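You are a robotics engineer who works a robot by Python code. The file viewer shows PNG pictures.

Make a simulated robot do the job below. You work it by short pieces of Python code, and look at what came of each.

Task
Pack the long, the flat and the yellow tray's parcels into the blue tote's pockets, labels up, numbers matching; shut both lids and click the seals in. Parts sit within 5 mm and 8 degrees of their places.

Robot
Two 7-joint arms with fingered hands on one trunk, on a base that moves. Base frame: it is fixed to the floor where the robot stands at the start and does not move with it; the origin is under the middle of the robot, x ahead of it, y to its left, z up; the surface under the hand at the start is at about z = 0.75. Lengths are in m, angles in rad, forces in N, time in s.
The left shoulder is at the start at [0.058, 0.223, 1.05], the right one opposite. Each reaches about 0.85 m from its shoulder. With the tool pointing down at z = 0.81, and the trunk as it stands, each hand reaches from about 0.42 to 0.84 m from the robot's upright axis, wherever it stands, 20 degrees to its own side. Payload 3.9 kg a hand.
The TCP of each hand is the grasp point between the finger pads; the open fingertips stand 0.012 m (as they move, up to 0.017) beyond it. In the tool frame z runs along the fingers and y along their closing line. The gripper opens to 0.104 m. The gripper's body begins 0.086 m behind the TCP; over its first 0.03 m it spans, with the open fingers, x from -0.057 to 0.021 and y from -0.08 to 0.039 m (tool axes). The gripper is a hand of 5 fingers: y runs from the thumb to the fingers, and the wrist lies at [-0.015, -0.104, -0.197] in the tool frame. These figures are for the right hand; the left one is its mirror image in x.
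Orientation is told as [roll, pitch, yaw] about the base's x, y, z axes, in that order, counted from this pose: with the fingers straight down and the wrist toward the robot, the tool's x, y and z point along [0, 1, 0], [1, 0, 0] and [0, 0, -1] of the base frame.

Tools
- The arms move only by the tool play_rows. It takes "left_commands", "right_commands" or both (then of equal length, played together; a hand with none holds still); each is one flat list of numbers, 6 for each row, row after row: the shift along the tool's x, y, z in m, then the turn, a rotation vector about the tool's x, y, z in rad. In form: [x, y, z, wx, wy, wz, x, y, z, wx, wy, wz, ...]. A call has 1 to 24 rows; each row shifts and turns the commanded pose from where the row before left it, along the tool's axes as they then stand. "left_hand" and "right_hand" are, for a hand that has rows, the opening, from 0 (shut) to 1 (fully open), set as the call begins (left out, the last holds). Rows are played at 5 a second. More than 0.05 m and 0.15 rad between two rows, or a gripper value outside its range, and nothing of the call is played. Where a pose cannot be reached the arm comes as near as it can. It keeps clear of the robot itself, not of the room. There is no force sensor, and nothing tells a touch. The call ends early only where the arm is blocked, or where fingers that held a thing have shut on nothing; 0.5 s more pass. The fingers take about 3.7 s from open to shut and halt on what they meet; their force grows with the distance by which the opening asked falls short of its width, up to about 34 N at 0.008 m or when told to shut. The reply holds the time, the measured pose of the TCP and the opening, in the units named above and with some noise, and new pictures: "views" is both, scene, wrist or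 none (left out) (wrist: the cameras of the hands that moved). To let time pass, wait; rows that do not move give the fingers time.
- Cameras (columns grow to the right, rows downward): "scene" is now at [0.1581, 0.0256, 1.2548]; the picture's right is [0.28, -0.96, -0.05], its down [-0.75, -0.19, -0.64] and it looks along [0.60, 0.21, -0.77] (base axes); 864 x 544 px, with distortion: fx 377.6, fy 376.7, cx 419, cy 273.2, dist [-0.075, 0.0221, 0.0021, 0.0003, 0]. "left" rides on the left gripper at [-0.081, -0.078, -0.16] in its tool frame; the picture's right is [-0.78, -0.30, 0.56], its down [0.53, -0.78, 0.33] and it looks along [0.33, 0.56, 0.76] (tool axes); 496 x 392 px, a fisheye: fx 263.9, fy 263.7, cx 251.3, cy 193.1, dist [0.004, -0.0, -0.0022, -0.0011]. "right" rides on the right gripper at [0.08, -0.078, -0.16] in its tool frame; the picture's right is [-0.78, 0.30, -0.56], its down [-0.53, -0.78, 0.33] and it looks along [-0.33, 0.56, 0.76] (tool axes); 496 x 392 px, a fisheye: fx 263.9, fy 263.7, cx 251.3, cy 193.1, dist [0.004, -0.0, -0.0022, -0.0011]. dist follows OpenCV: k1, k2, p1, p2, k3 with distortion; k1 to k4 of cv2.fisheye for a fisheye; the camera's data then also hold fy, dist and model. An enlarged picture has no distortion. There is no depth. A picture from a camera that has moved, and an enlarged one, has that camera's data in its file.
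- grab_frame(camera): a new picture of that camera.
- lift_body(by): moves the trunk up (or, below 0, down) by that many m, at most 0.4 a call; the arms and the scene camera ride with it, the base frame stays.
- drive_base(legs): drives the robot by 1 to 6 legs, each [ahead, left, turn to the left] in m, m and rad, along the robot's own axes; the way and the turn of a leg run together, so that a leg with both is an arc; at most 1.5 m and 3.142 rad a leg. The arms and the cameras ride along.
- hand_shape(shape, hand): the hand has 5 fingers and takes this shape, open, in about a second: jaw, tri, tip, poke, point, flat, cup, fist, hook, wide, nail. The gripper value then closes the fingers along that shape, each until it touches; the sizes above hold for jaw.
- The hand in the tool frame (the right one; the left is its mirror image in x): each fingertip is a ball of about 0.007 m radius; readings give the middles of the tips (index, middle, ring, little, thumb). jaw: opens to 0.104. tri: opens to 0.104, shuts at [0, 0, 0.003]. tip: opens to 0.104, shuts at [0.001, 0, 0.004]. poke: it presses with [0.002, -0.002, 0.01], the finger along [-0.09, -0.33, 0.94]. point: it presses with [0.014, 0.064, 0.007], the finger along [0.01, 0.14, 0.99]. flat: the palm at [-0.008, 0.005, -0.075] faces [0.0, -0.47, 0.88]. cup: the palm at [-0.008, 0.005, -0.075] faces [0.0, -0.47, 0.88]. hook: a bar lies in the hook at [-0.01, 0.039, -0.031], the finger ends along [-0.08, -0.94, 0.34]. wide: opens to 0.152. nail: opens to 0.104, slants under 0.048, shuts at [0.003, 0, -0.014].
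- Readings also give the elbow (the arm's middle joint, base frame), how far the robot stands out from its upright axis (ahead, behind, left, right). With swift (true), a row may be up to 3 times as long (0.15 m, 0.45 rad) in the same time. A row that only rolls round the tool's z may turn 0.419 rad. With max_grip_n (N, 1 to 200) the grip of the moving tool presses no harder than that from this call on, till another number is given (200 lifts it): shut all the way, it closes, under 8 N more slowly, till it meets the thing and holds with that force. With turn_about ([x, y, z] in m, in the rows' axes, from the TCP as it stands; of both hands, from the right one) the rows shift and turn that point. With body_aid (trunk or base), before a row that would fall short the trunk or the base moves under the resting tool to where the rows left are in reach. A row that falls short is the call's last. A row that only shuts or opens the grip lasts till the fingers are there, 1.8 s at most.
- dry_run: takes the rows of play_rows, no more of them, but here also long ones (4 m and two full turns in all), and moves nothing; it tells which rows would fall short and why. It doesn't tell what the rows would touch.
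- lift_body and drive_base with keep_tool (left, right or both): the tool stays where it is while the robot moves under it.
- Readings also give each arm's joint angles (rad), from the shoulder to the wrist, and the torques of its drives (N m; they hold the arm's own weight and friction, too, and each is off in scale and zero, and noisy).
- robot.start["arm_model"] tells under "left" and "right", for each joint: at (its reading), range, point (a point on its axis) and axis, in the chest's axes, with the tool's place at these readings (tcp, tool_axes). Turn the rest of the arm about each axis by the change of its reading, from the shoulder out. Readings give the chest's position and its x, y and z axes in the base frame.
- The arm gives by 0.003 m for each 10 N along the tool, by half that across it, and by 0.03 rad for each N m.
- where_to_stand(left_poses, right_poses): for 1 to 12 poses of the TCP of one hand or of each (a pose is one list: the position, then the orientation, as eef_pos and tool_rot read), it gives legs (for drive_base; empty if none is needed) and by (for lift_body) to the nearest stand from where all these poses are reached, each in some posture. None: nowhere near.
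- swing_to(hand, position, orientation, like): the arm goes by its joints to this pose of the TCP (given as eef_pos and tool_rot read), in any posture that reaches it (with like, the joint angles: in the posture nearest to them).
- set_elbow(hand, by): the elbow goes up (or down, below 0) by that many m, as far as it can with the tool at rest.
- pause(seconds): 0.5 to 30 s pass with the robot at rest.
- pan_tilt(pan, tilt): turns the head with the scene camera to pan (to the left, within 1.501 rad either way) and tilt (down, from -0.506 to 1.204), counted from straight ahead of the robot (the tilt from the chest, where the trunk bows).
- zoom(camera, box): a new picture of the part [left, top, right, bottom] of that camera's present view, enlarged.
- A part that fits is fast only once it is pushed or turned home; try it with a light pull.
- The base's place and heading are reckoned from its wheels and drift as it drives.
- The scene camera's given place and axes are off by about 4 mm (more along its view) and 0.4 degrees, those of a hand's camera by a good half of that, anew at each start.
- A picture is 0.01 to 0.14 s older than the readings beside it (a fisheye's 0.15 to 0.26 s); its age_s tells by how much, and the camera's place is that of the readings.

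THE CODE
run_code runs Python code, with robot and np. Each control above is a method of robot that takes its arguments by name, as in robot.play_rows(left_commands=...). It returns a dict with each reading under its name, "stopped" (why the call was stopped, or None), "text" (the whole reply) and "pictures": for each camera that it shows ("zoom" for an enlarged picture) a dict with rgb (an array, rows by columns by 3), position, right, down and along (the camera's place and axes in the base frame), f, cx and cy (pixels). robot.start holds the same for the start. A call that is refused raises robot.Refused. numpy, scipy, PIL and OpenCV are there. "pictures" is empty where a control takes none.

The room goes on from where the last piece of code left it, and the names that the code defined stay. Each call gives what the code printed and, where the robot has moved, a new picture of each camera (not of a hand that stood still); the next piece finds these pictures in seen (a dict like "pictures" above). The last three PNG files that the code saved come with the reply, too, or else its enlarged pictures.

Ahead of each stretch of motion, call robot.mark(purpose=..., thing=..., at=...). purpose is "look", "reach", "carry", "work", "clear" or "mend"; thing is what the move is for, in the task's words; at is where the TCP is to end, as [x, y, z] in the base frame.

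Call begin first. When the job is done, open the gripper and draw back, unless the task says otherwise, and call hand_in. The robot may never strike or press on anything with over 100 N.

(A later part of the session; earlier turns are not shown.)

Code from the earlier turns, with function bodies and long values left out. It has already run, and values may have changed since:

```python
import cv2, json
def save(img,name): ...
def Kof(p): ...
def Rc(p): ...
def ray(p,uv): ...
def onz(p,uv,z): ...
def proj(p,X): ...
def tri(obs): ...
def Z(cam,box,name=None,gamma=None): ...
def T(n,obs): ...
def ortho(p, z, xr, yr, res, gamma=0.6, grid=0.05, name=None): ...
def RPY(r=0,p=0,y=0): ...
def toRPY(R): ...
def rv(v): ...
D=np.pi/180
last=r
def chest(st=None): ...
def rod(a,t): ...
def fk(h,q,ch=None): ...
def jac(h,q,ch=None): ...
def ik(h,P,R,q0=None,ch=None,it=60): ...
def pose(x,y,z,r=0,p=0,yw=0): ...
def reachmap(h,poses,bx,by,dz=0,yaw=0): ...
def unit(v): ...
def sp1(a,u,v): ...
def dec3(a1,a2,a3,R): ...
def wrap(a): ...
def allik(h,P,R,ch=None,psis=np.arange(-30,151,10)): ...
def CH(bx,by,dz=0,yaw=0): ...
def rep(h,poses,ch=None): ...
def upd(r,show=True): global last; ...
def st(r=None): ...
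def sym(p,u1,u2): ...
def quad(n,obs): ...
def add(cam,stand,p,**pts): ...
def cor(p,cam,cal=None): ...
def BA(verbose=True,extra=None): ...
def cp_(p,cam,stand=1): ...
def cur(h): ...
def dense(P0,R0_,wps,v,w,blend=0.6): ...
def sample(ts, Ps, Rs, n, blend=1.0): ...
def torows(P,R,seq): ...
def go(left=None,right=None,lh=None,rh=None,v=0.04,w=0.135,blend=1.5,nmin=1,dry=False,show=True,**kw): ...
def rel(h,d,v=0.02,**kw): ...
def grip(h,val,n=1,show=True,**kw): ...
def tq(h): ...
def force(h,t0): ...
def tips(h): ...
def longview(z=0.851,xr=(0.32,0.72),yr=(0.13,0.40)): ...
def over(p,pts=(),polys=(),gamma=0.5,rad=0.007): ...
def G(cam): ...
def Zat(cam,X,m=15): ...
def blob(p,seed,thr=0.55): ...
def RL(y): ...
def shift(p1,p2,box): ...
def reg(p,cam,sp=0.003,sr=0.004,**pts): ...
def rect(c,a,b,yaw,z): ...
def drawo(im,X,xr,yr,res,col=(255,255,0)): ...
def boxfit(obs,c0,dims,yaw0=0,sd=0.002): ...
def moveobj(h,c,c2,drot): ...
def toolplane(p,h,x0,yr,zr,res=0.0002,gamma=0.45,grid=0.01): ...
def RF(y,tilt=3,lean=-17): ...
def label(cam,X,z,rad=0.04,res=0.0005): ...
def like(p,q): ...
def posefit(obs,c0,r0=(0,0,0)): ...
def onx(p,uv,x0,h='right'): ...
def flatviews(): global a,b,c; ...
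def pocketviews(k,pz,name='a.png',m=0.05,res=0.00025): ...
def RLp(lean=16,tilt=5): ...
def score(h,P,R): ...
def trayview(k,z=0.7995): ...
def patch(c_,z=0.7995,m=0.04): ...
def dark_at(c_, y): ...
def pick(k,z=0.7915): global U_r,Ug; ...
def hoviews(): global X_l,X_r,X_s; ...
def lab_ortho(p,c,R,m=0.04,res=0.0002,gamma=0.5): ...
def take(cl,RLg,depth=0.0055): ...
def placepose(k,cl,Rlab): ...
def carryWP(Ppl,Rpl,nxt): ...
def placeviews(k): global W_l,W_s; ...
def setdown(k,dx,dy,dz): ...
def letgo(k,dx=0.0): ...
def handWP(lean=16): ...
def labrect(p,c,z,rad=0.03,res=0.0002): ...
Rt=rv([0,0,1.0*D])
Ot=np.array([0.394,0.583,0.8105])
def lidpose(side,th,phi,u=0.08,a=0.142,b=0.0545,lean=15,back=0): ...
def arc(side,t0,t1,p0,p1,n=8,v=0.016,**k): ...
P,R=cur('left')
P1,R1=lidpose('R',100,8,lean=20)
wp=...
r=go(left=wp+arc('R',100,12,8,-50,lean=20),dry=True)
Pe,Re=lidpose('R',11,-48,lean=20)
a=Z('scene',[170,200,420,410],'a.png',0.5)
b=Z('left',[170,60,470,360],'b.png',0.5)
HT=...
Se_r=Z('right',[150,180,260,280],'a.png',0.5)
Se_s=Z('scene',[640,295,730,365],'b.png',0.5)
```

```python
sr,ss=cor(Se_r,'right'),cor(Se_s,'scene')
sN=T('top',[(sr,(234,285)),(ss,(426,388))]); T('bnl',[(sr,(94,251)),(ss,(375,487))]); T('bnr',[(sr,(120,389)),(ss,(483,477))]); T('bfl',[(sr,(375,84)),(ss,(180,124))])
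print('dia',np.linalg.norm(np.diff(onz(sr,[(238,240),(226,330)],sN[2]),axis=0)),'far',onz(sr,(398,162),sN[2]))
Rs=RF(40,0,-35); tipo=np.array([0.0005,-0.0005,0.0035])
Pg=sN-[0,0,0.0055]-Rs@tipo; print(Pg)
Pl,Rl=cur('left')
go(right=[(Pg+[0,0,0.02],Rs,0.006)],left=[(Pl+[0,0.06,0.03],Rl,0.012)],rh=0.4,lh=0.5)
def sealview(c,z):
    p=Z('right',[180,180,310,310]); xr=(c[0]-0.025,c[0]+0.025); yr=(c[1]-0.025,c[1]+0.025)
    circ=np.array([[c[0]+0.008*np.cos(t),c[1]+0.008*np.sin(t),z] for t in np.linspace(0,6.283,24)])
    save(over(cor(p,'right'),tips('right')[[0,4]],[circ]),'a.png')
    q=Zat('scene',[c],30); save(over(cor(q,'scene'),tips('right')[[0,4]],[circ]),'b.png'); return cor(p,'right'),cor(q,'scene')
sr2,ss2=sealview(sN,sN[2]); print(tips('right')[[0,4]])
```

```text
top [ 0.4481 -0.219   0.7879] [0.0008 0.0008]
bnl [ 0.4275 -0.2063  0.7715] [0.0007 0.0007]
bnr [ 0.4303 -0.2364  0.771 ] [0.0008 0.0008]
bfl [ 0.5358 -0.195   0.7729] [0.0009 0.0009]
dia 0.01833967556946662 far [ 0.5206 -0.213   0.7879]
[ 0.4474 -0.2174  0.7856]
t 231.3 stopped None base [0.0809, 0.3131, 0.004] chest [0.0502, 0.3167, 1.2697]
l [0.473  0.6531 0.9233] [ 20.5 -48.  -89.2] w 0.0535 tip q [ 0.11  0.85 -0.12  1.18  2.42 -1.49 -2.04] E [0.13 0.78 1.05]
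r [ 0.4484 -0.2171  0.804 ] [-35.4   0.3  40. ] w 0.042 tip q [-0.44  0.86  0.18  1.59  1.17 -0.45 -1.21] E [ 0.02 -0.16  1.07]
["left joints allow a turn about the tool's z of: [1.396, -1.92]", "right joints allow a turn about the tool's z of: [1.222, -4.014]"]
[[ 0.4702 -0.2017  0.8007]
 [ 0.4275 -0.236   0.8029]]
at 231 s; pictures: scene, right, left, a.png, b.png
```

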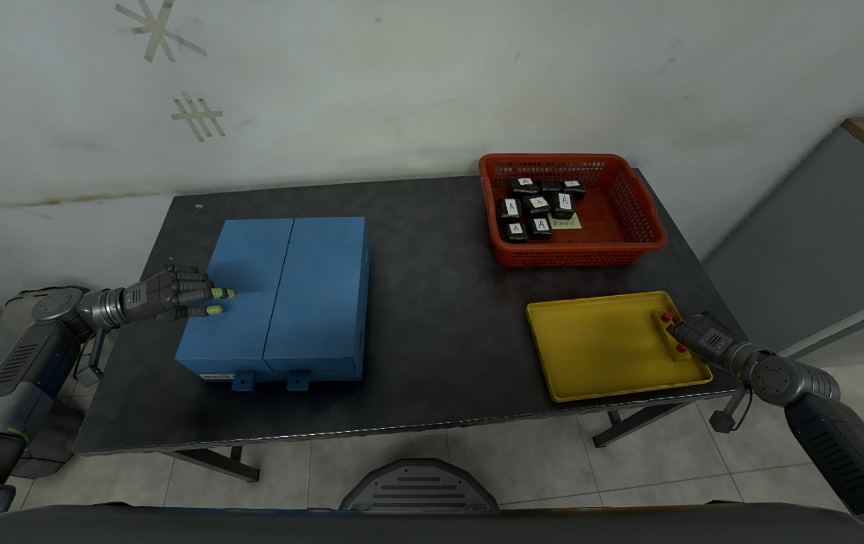

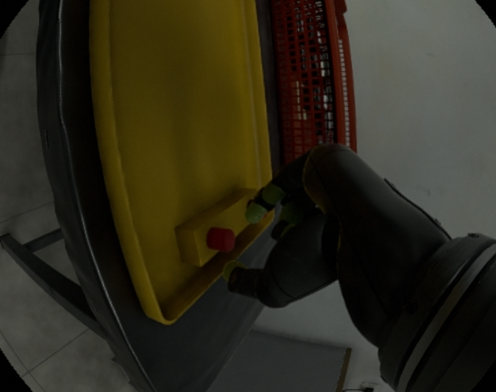

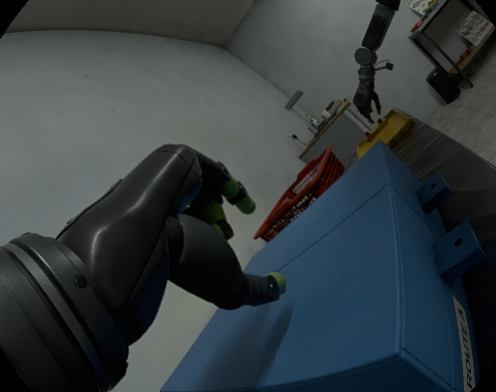

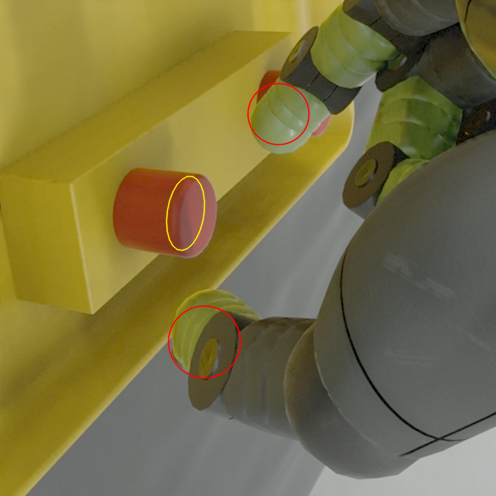

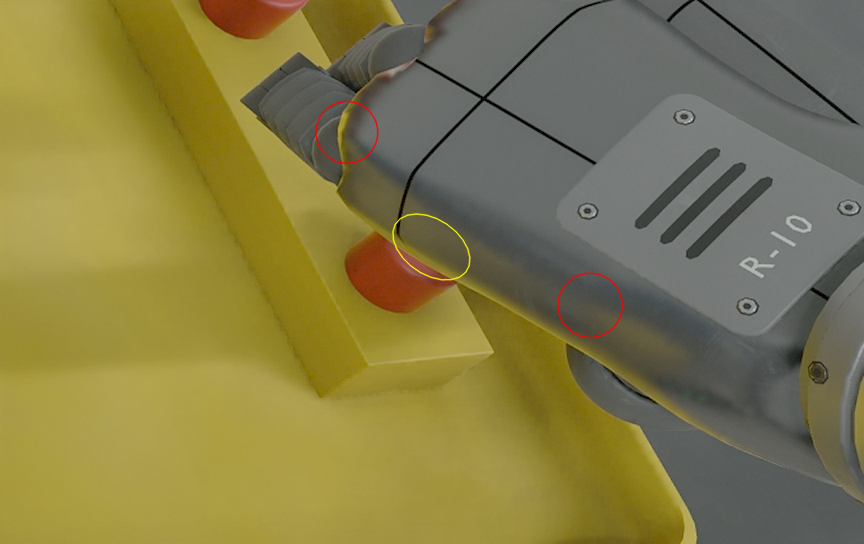

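```python
d=ray(sr2,(193,215))[0]; sN=sr2['position']+d*((sN-sr2['position'])@d); print(sN)
Pg=sN-[0,0,0.0065]-Rs@tipo
def redc(p):
    im=p['rgb'].astype(float); m=((im[...,0]>1.7*im[...,1])&(im[...,0]>25)).astype(np.uint8); n,l,s,c=cv2.connectedComponentsWithStats(m); i=1+np.argmax(s[1:,4]); return c[i]
go(right=[(Pg,Rs,0.007)],show=False)
p=cor(Z('right',[180,180,310,310]),'right'); e=redc(p)-proj(p,sN-[0,0,0.008])[0]; print(e,cur('right')[0]-Pg)
if np.linalg.norm(e)<14:
    grip('right',0.0,n=2,max_grip_n=16)
    s0=Z('right',[180,180,310,310])
    if 0.013<last['right_gripper_width']<0.021:
        robot.mark(purpose='carry',thing='seal',at=(HT['L']+[0,0,0.012]).tolist())
        t0=tq('right'); rel('right',[0,0,0.04],v=0.008); print(force('right',t0))
    s1=Z('right',[180,180,310,310]); save(np.hstack([over(p),over(s0),over(s1)]),'a.png')
```

```text
[ 0.4487 -0.2196  0.7893]
[-12.5665   3.0931] [-0.0008  0.0005  0.0012]
t 235.0 stopped None base [0.0809, 0.3131, 0.004] chest [0.0503, 0.3166, 1.2697]
l [0.4731 0.6526 0.9233] [ 20.5 -48.  -89.2] w 0.0535 tip q [ 0.11  0.85 -0.12  1.18  2.42 -1.49 -2.04] E [0.14 0.78 1.06]
r [ 0.4471 -0.2176  0.7871] [-34.8  -0.1  40. ] w 0.0159 tip q [-0.4   0.86  0.13  1.52  1.24 -0.41 -1.29] E [ 0.02 -0.16  1.07]
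["right joints allow a turn about the tool's z of: [1.222, -4.014]"]
[[ 0.0013  0.012   0.0033]
 [-0.0079 -0.0041 -0.054 ]
 [-0.0247 -0.0074 -0.0626]
 [-0.0361 -0.0073 -0.068 ]
 [-0.0008 -0.0148  0.002 ]]
t 237.0 stopped None base [0.0809, 0.3131, 0.004] chest [0.0503, 0.3166, 1.2697]
l [0.4731 0.6526 0.9233] [ 20.5 -48.  -89.2] w 0.0535 tip q [ 0.11  0.85 -0.12  1.18  2.42 -1.49 -2.04] E [0.14 0.78 1.06]
r [ 0.4463 -0.2176  0.8259] [-34.8  -0.1  40. ] w 0.0159 tip q [-0.48  0.89  0.23  1.65  1.17 -0.48 -1.15] E [ 0.02 -0.16  1.08]
["right joints allow a turn about the tool's z of: [1.222, -4.014]"]
[ 0.2 -1.4 -0.7]
at 237 s; pictures: scene, right, a.png
```

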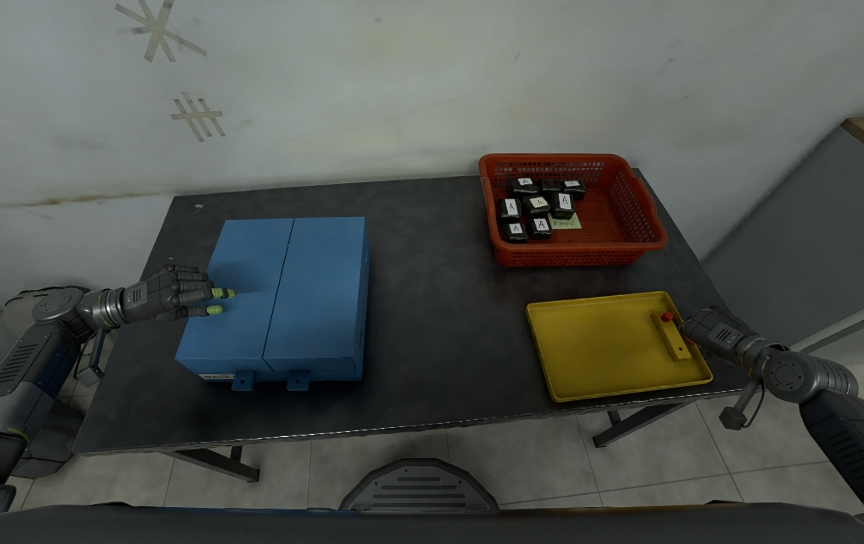

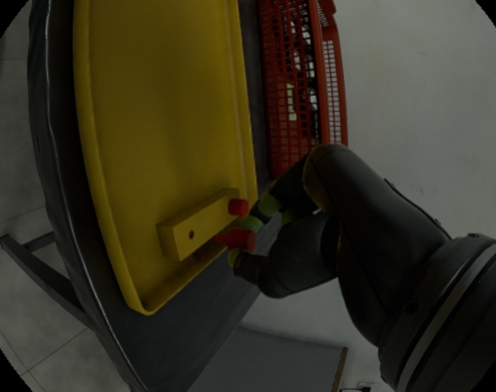

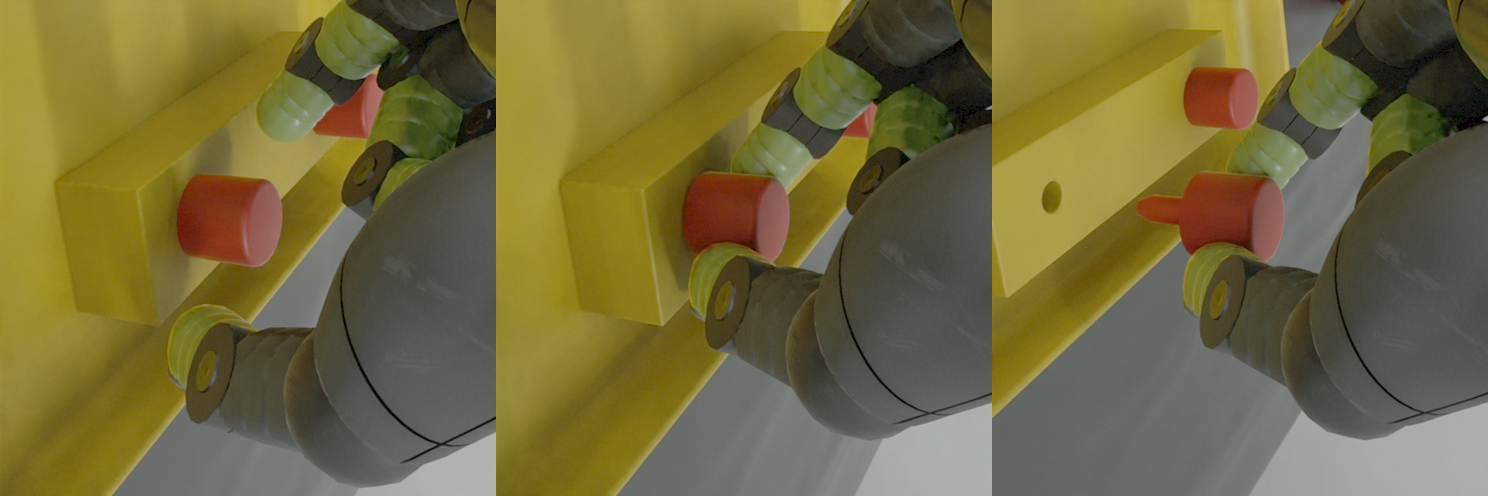

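```python
Ri=RF(90,0,-35)
def sealWP(k):
    Pt=HT[k]+[0,0,0.010+0.021]-Ri@np.array([0.0005,-0.0014,0.003])
    P,R=cur('right')
    return [(P+[0,0.03,0.05],R),([0.45,0.15,0.90],RF(65,0,-35)),([0.37,0.42,0.915],RF(85,0,-35)),(Pt+[-0.01,-0.015,0.045],Ri,0.03),(Pt,Ri,0.012)]
r=go(right=sealWP('L'),dry=True)
def holeviews(k):
    global v_r,v_l,v_s
    X=HT[k]+np.array([[0,0,0.012]])
    v_r=cor(Zat('right',X,50),'right'); v_l=cor(Zat('left',X,36),'left'); v_s=cor(Zat('scene',X,20),'scene')
    save(np.hstack([over(v_r),over(v_l)]),'a.png'); save(over(v_s),'b.png')
if 'every row' in r['text']:
    go(right=sealWP('L'),blend=2); holeviews('L')
```

```text
DRY 30 right hand would fall short: row 19, 24 (row 19: the arm would meet the robot's body; short by 0.02 m and 0.0 rad; no clear posture reaches the last pose from here; it does with the base 0.071 m ahead and 0.071 to the left; it does with the tool turned by [0.157, 0.192, 0.105] rad about the base axes; with body_aid the robot looks for a place from which the rows are in reach)
right fingertips at the last pose, as now bent (base frame): [[0.373, 0.646, 0.846], [0.345, 0.632, 0.901], [0.354, 0.629, 0.918], [0.362, 0.628, 0.928], [0.373, 0.619, 0.848]]
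at 237 s; pictures: scene
```

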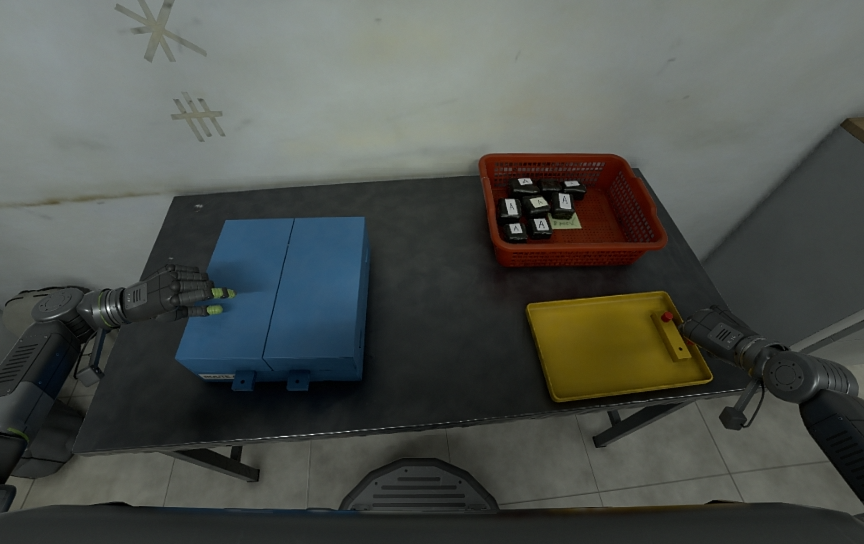

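```python
for yw in(105,115,125):
    Ri=RF(yw,0,-35); wp=sealWP('L'); wp[2]=([0.385,0.42,0.915],RF(yw-8,0,-35)); wp[1]=([0.45,0.15,0.90],RF(75,0,-35))
    print(yw); go(right=wp+[(wp[-1][0]-[0,0,0.03],Ri)],dry=True); rep('right',[wp[-1][:2]])
```

```text
105
DRY 30 right hand would fall short: row 23, 24 (row 23: the arm would meet the robot's body; short by 0.021 m and 0.0 rad; the last pose is in reach with the trunk moved by -0.05 m; with body_aid the robot looks for a place from which the rows are in reach)
right fingertips at the last pose, as now bent (base frame): [[0.37, 0.646, 0.816], [0.346, 0.625, 0.871], [0.356, 0.625, 0.887], [0.364, 0.626, 0.898], [0.377, 0.62, 0.817]]
r [0.37 0.63 0.85] [-35.   0. 105.] d=0.53 | br-1 psi 10..90(9) best 50 mg0.11 w[ 0.3 -0.8 -0.3] Ez1.04| br1 psi 50..90(3) best 80 mg0.05 w[-2.8  0.7 -2.9] Ez1.11
115
DRY 30 every row is in reach
right fingertips at the last pose, as now bent (base frame): [[0.368, 0.645, 0.816], [0.349, 0.621, 0.871], [0.358, 0.622, 0.887], [0.365, 0.624, 0.898], [0.379, 0.621, 0.817]]
r [0.37 0.63 0.85] [-35.   0. 115.] d=0.53 | br-1 psi 0..100(11) best 50 mg0.14 w[ 0.5 -0.7 -0.6] Ez1.04| br1 psi 0..100(9) best 50 mg0.14 w[-2.6  0.7  2.6] Ez1.04
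125
DRY 30 every row is in reach
right fingertips at the last pose, as now bent (base frame): [[0.365, 0.644, 0.816], [0.351, 0.616, 0.871], [0.36, 0.619, 0.888], [0.367, 0.623, 0.898], [0.381, 0.622, 0.818]]
r [0.37 0.63 0.85] [-35.   0. 125.] d=0.54 | br-1 psi 10..100(10) best 50 mg0.15 w[ 0.8 -0.7 -1. ] Ez1.04| br1 psi 10..100(10) best 50 mg0.15 w[-2.3  0.7  2.2] Ez1.04
at 237 s; pictures: scene
```

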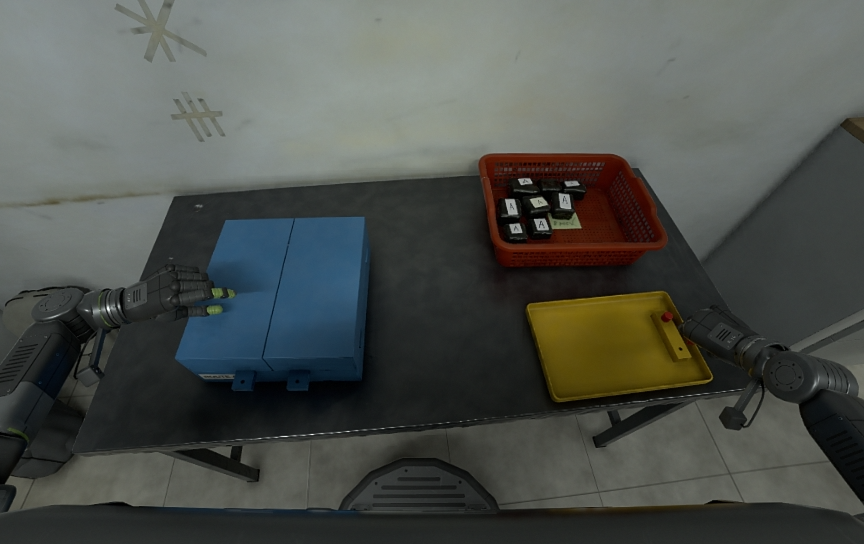

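```python
Ri=RF(117,0,-35); wp=sealWP('L'); wp[2]=([0.385,0.42,0.915],RF(109,0,-35)); wp[1]=([0.45,0.15,0.90],RF(75,0,-35))
r=go(right=wp,dry=True)
if 'every row' in r['text']:
    go(right=wp,blend=2); print(wp[-1][0]); holeviews('L')
```

```text
DRY 30 every row is in reach
right fingertips at the last pose, as now bent (base frame): [[0.367, 0.645, 0.846], [0.349, 0.62, 0.901], [0.358, 0.621, 0.917], [0.365, 0.624, 0.928], [0.379, 0.621, 0.847]]
t 244.3 stopped None base [0.0809, 0.3131, 0.004] chest [0.0521, 0.3196, 1.2695]
l [0.4738 0.6544 0.9227] [ 20.4 -48.1 -89.3] w 0.0535 tip q [ 0.11  0.86 -0.14  1.19  2.44 -1.47 -2.05] E [0.13 0.79 1.06]
r [0.3703 0.6335 0.849 ] [-35.3  -0.1 116.8] w 0.0159 tip q [ 0.71 -0.24 -1.51  1.3   0.55 -0.73 -0.68] E [0.29 0.19 1.03]
["right joints allow a turn about the tool's z of: [0.0, -0.349]"]
[0.3687 0.6342 0.8476]
at 244 s; pictures: scene, right, a.png, b.png
```

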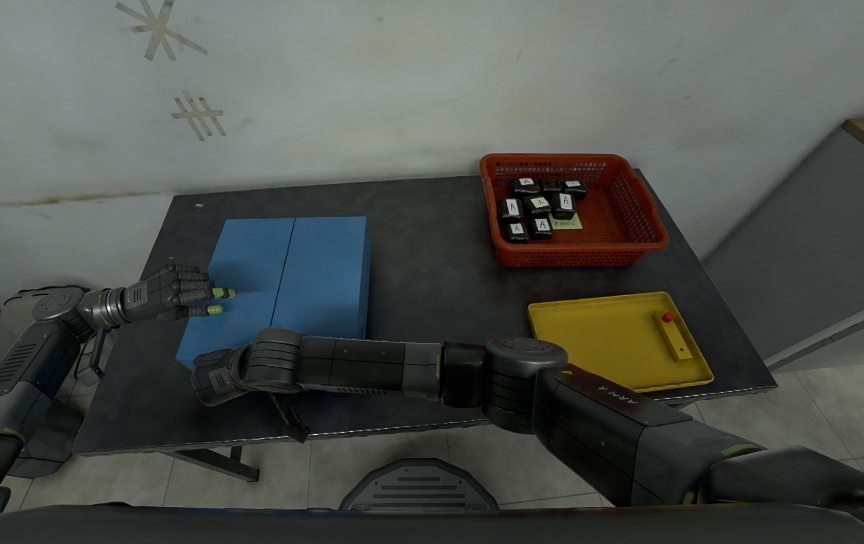

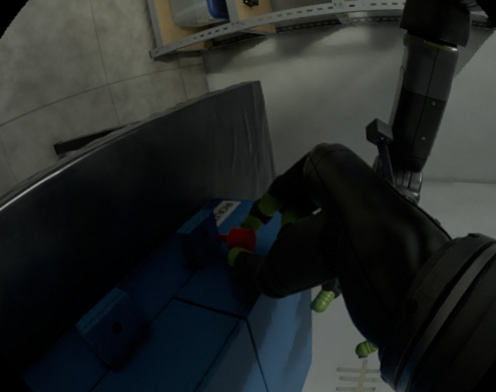

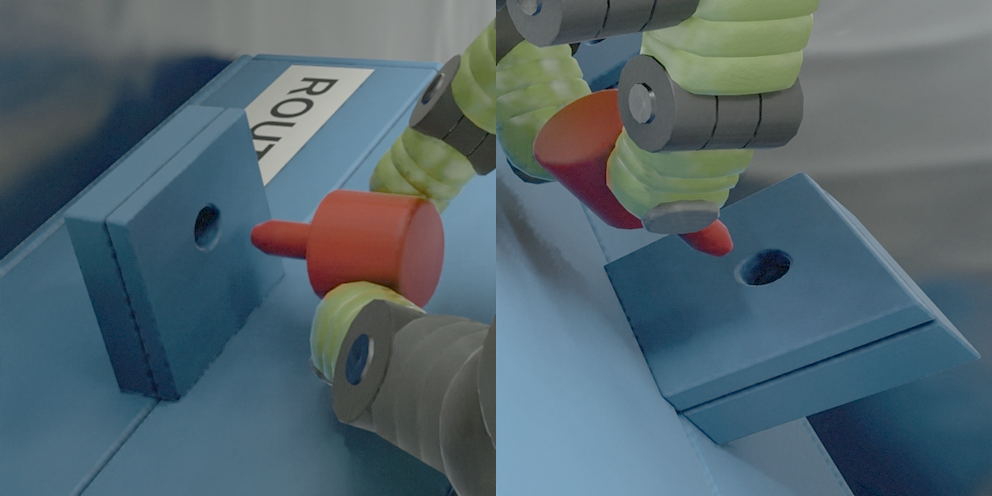

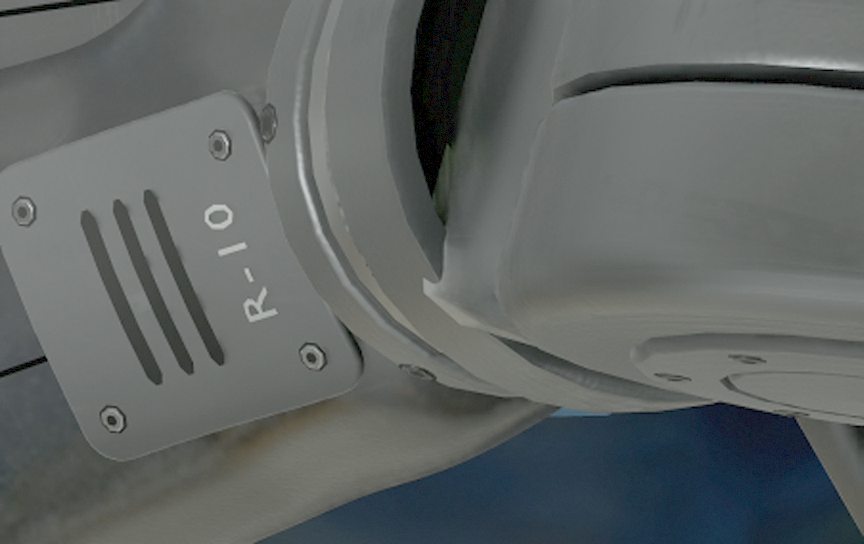

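```python
hh=T('hole',[(v_r,(208,228)),(v_l,(269,267.5))]); pp=T('pin',[(v_r,(254,235)),(v_l,(229,249))]); tt=T('top',[(v_r,(421,256)),(v_l,(90,128))])
print(pp-hh,tt-pp,np.degrees((tt-pp)[:2]/(tt-pp)[2]))
```

```text
hole [0.3699 0.6319 0.8149] [0.0006 0.0006]
pin [0.3715 0.6338 0.8225] [0.0007 0.0007]
top [0.3716 0.6339 0.8534] [0.0008 0.0008]
[0.0016 0.0019 0.0076] [0.0001 0.0001 0.0309] [0.1298 0.1411]
at 244 s; pictures: none, as the robot has not moved
```

```python
rel('right',[-0.0016,-0.0019,-0.0065],v=0.004,show=False); print(cur('right')[0]); holeviews('L')
```

```text
[0.3682 0.6313 0.8439]
at 245 s; pictures: scene, right, a.png, b.png
```

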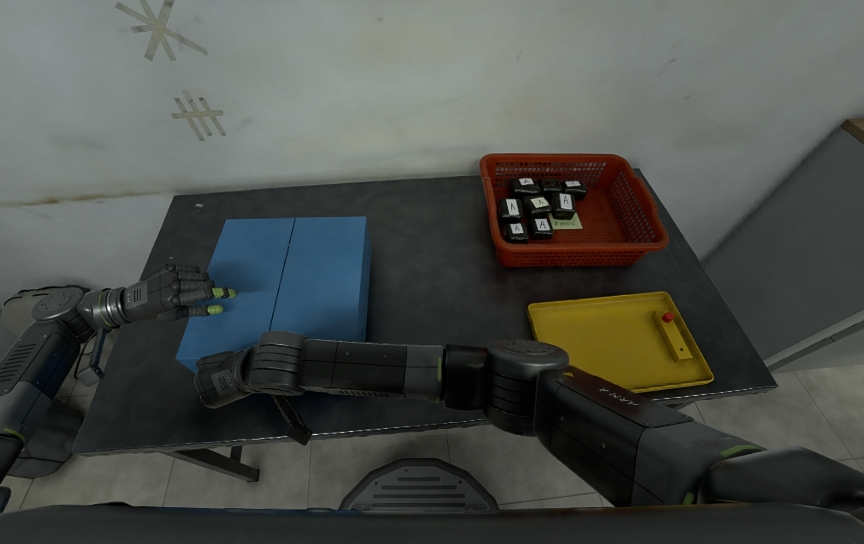

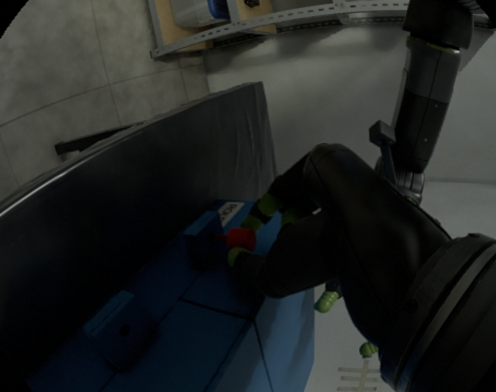

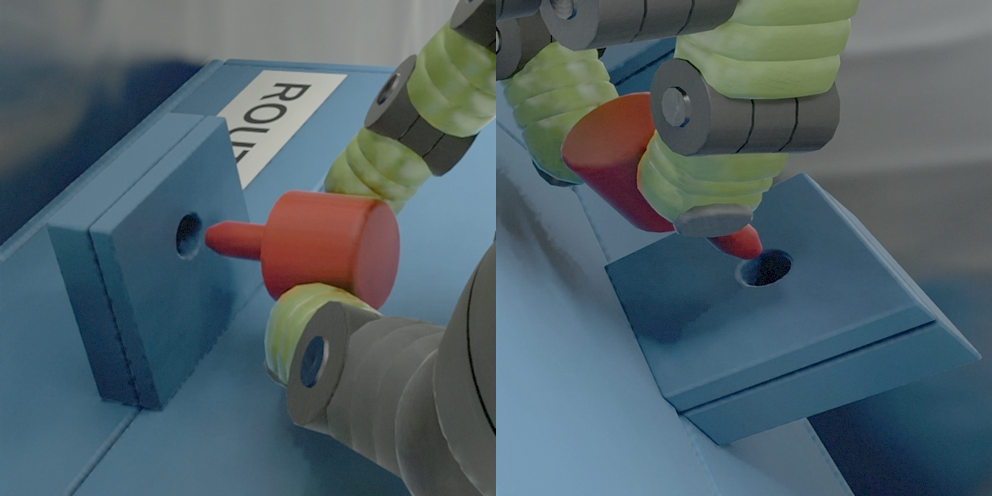

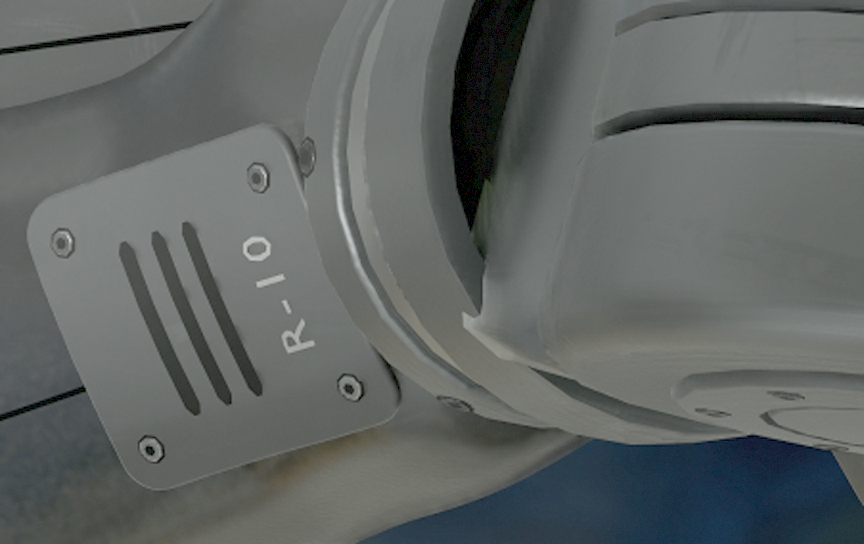

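```python
hh=T('hole',[(v_r,(190,236)),(v_l,(269,268))]); pp=T('pin',[(v_r,(208,236)),(v_l,(258,251))]); e=pp-hh; print(e)
robot.mark(purpose='work',thing='seal',at=(cur('right')[0]-[e[0],e[1],e[2]+0.015]).tolist())
P,R=cur('right'); t0=tq('right'); Pseat=P-[e[0],e[1],e[2]+0.015]
go(right=[(P-[e[0],e[1],0.003],R,0.003),(Pseat,R,0.003)],blend=1,max_grip_n=30); print(cur('right')[0]-Pseat,force('right',t0)); holeviews('L')
```

```text
hole [0.3701 0.6303 0.8137] [0.0004 0.0004]
pin [0.3694 0.6301 0.8174] [0.0006 0.0006]
[-0.0007 -0.0001  0.0037]
t 247.2 stopped None base [0.0809, 0.3131, 0.004] chest [0.0516, 0.32, 1.2697]
l [0.4746 0.6543 0.9222] [ 20.4 -48.1 -89.3] w 0.0535 tip q [ 0.11  0.86 -0.14  1.18  2.44 -1.47 -2.05] E [0.13 0.79 1.06]
r [0.3711 0.6328 0.827 ] [-35.4  -0.2 116.8] w 0.0128 tip q [ 0.68 -0.24 -1.53  1.24  0.55 -0.66 -0.7 ] E [0.29 0.19 1.03]
["right joints allow a turn about the tool's z of: [0.0, -0.175]"]
[0.0022 0.0014 0.0018] [ 0.4  4.9 -6.1]
at 247 s; pictures: scene, right, a.png, b.png
```

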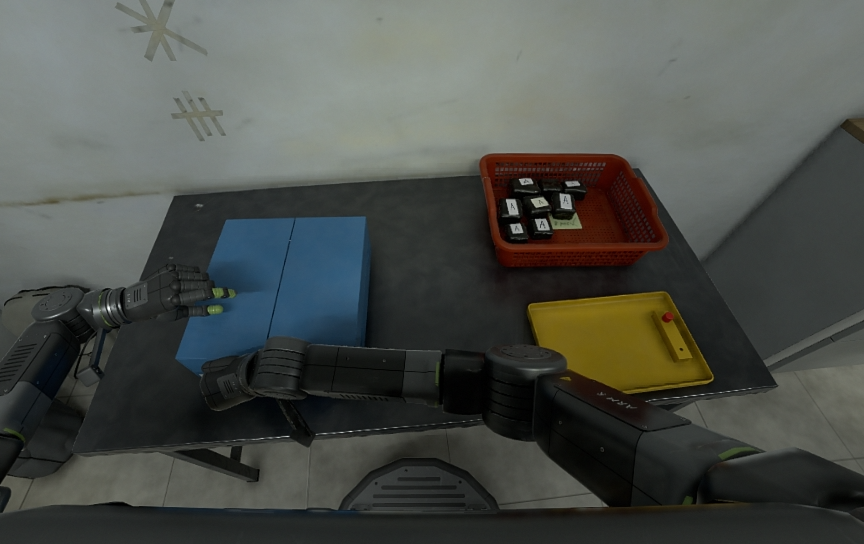

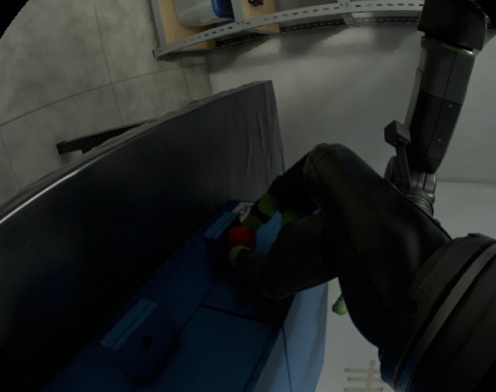

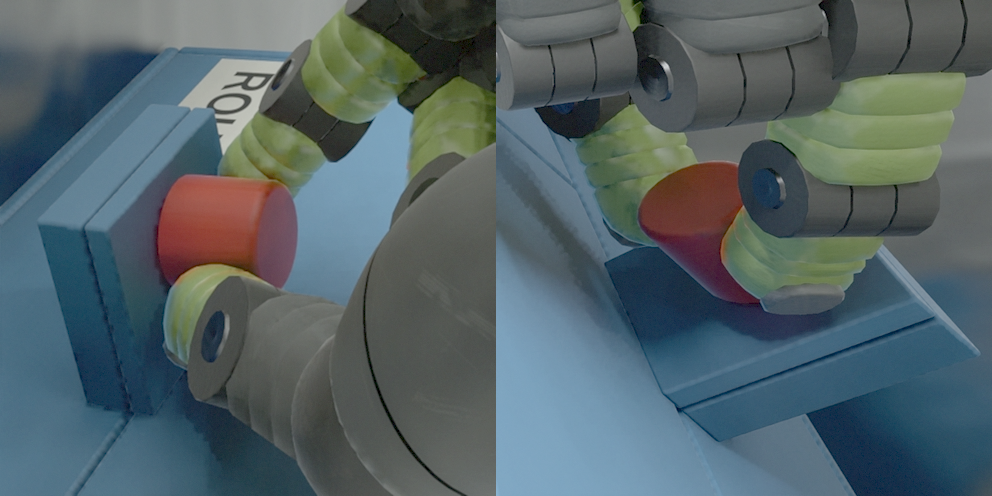

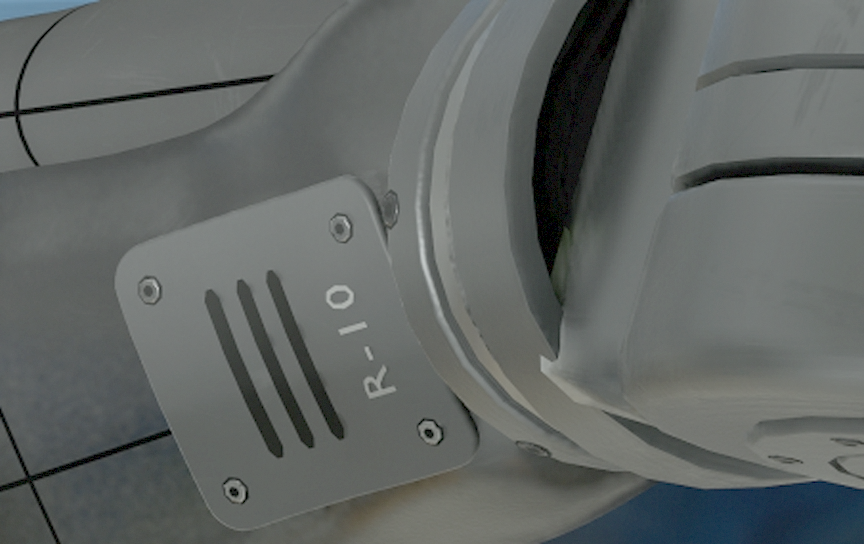

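```python
tt=T('top',[(v_r,(278,238)),(v_l,(200,198))]); cc=T('tab corner',[(v_r,(100,231)),(v_l,(309,173))]); print('head top above tab',tt[2]-hh[2],tt[2]-cc[2])
boxL=None
def headmark():
    # extreme points of the red head in the (resting) left camera
    p=Z('left',boxL); im=p['rgb'].astype(float); m=cv2.medianBlur(((im[...,0]>1.25*im[...,1])&(im[...,0]>1.15*im[...,2])&(im[...,0]>10)).astype(np.uint8),5); v,u=np.nonzero(m)
    return p,(u.min(),v.min(),v.max())
u=proj(G('left'),HT['L']+[0,0,0.012])[0]; boxL=[u[0]-30,u[1]-30,u[0]+30,u[1]+30]
p0,m0=headmark(); P0=cur('right')[0]
rel('right',[-0.0005,-0.0005,-0.006],v=0.002,show=False); p1,m1=headmark(); print(m0,m1,cur('right')[0]-P0,force('right',t0),np.array(last['right_tool_rot'])/D)
holeviews('L'); save(np.hstack([over(p0),over(p1)]),'b.png')
```

```text
top [0.3689 0.6313 0.8311] [0.0004 0.0004]
tab corner [0.3575 0.6126 0.8132] [0.0004 0.0004]
head top above tab 0.017415849826270424 0.017874520515499093
(np.int64(136), np.int64(151), np.int64(323)) (np.int64(139), np.int64(159), np.int64(331)) [-0.0003  0.0004 -0.0005] [ -2.1   2.8 -13.3] [-35.7526  -0.5157 116.8261]
at 248 s; pictures: scene, a.png, b.png
```

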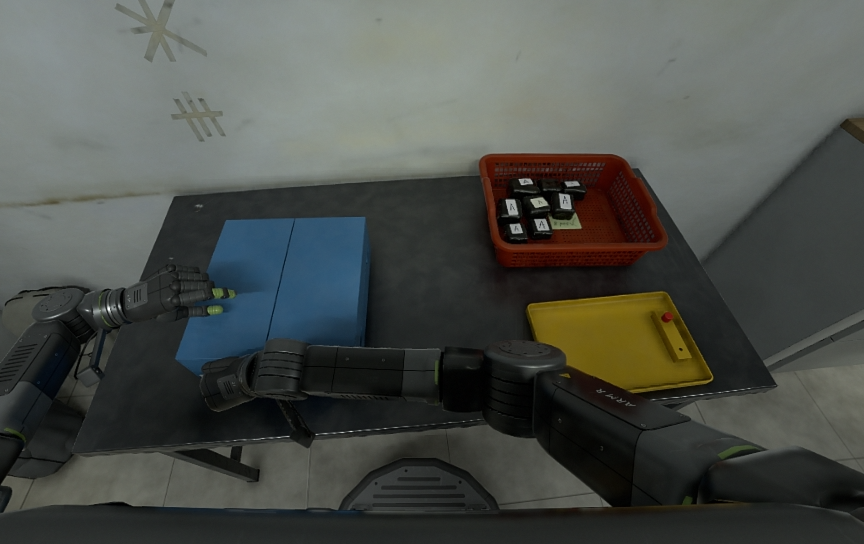

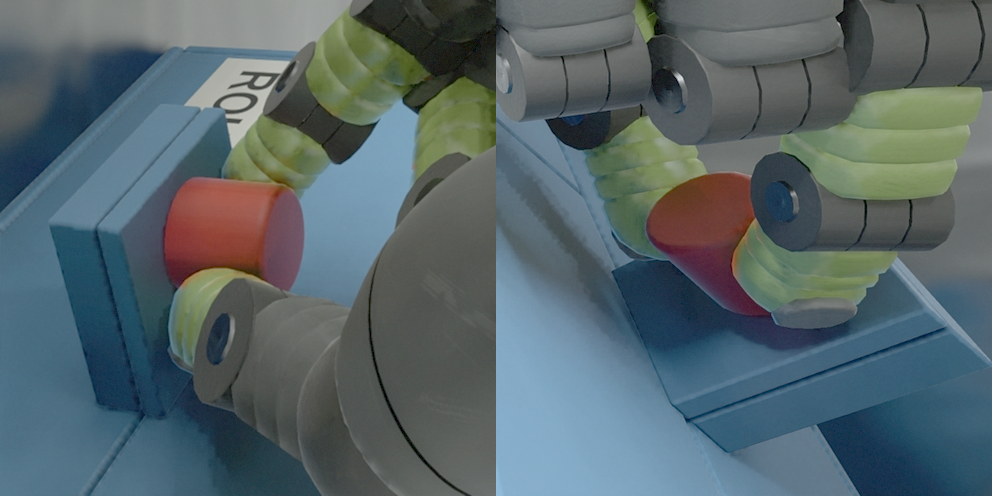

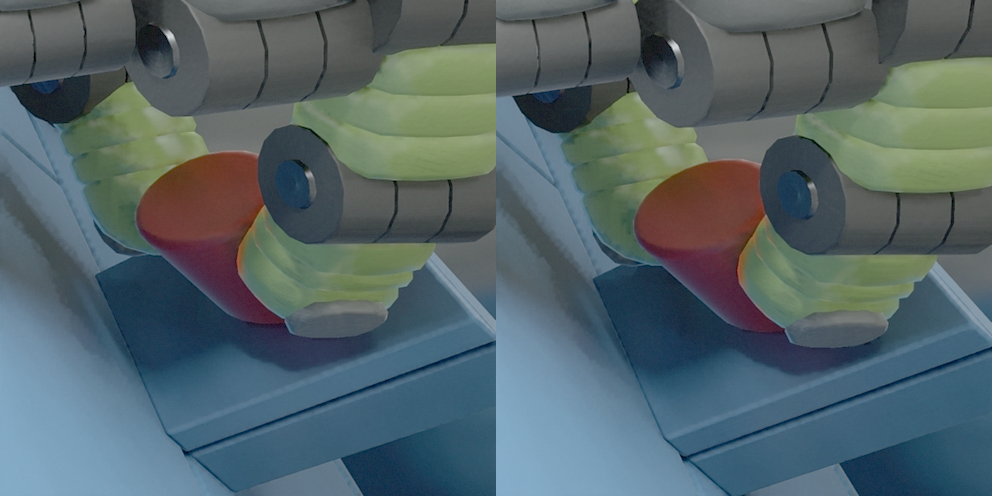

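```python
P0=cur('right')[0]
rel('right',[0,0,-0.007],v=0.0025,show=False); p2,m2=headmark(); print(m1,m2,cur('right')[0]-P0,force('right',t0),np.array(last['right_tool_rot'])/D,last['stopped'],last['right_gripper_width'])
print('tab',shift(p1,p2,(150,400,300,490)),'head',shift(p1,p2,(125,150,235,290)))
holeviews('L'); save(np.hstack([over(p1),over(p2)]),'b.png')
c=Z('right',[200,205,270,275],'c.png',0.45)
```

```text
(np.int64(139), np.int64(159), np.int64(331)) (np.int64(134), np.int64(164), np.int64(336)) [ 0.0011 -0.0005 -0.0003] [ -2.7   4.1 -21.7] [-36.2109  -1.0313 116.9407] None 0.0126
tab [-4.83  4.5 ] head [-5.78  5.32]
at 250 s; pictures: scene, a.png, b.png, c.png
```

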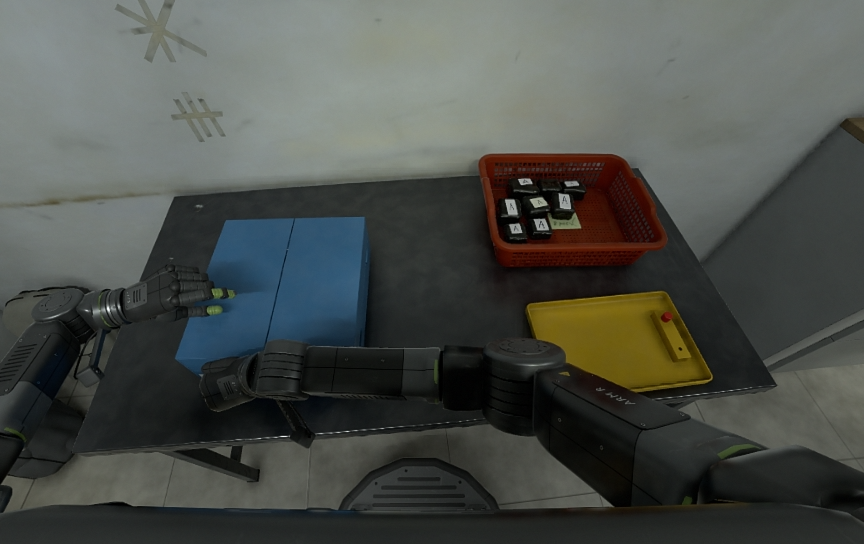

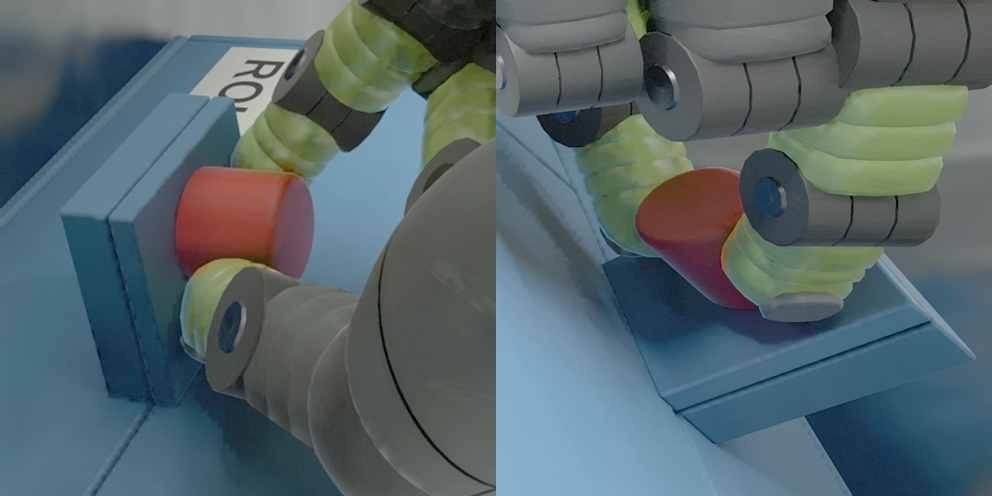

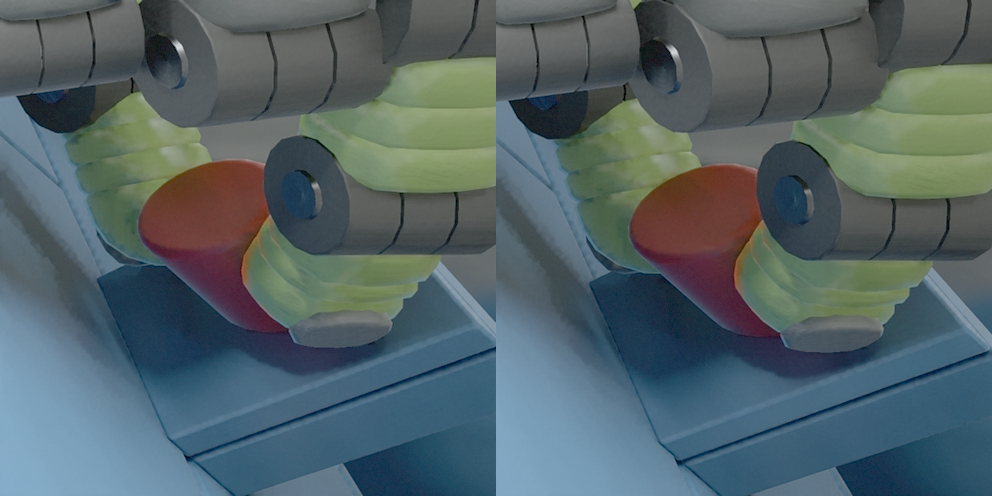

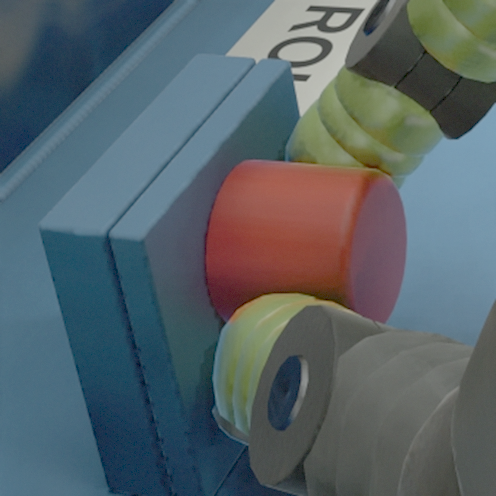

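```python
P0=cur('right')[0]
rel('right',[0,0,0.0185],v=0.004,show=False); p3,m3=headmark(); print(m2,m3,cur('right')[0],cur('right')[0]-P0,force('right',t0),np.array(last['right_tool_rot'])/D,last['stopped'],last['right_gripper_width'])
print('tab',shift(p2,p3,(150,400,300,490)),'head',shift(p2,p3,(125,150,235,290)))
holeviews('L'); save(np.hstack([over(p2),over(p3)]),'b.png')
c=Z('right',[200,205,270,275],'c.png',0.45)
```

```text
(np.int64(134), np.int64(164), np.int64(336)) (np.int64(136), np.int64(152), np.int64(323)) [0.3703 0.6323 0.8254] [-0.0016 -0.0004 -0.0008] [2.9 1.8 0.5] [-35.2369  -0.1719 116.9407] None 0.0117
tab [  1.18 -13.15] head [  2.64 -11.75]
at 251 s; pictures: scene, a.png, b.png, c.png
```

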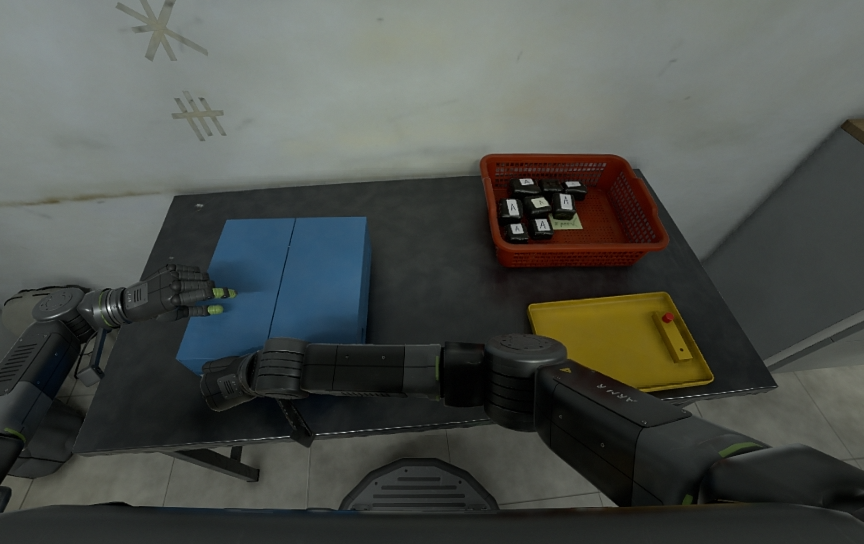

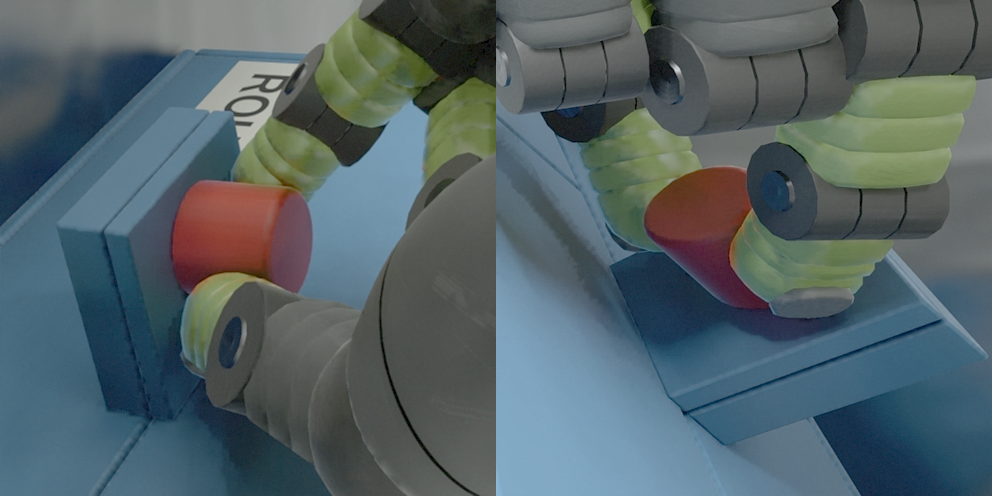

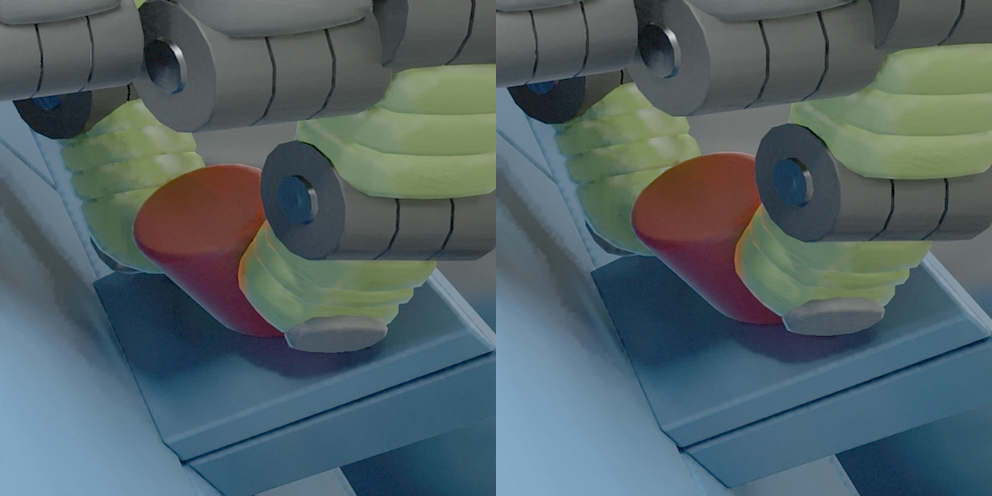

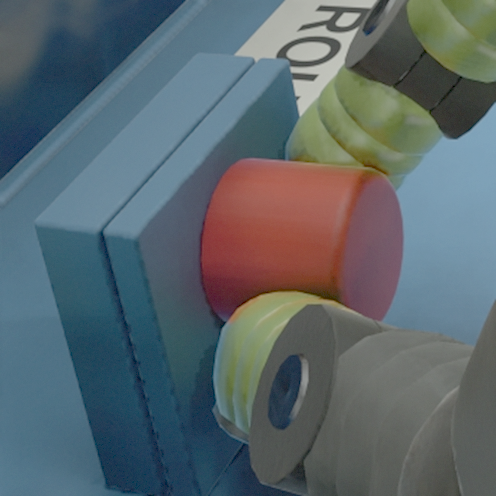

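```python
P0=cur('right')[0]
rel('right',[0,0,0.003],v=0.002,show=False); p4,m4=headmark(); print(m3,m4,cur('right')[0],cur('right')[0]-P0,force('right',t0),np.array(last['right_tool_rot'])/D,last['stopped'],last['right_gripper_width'])
print('tab',shift(p3,p4,(150,400,300,490)),'head',shift(p3,p4,(125,150,235,290)))
save(np.hstack([over(p3),over(p4)]),'b.png')
c=Z('right',[200,205,270,275],'c.png',0.45)
```

```text
(np.int64(136), np.int64(152), np.int64(323)) (np.int64(103), np.int64(122), np.int64(292)) [0.3694 0.6327 0.833 ] [-0.0009  0.0004  0.0076] [ 2.6  4.7 -3.5] [-35.2369  -0.2865 116.8834] None 0.0115
tab [2.25 6.99] head [-18.79  53.55]
at 252 s; pictures: scene, right, b.png, c.png
```

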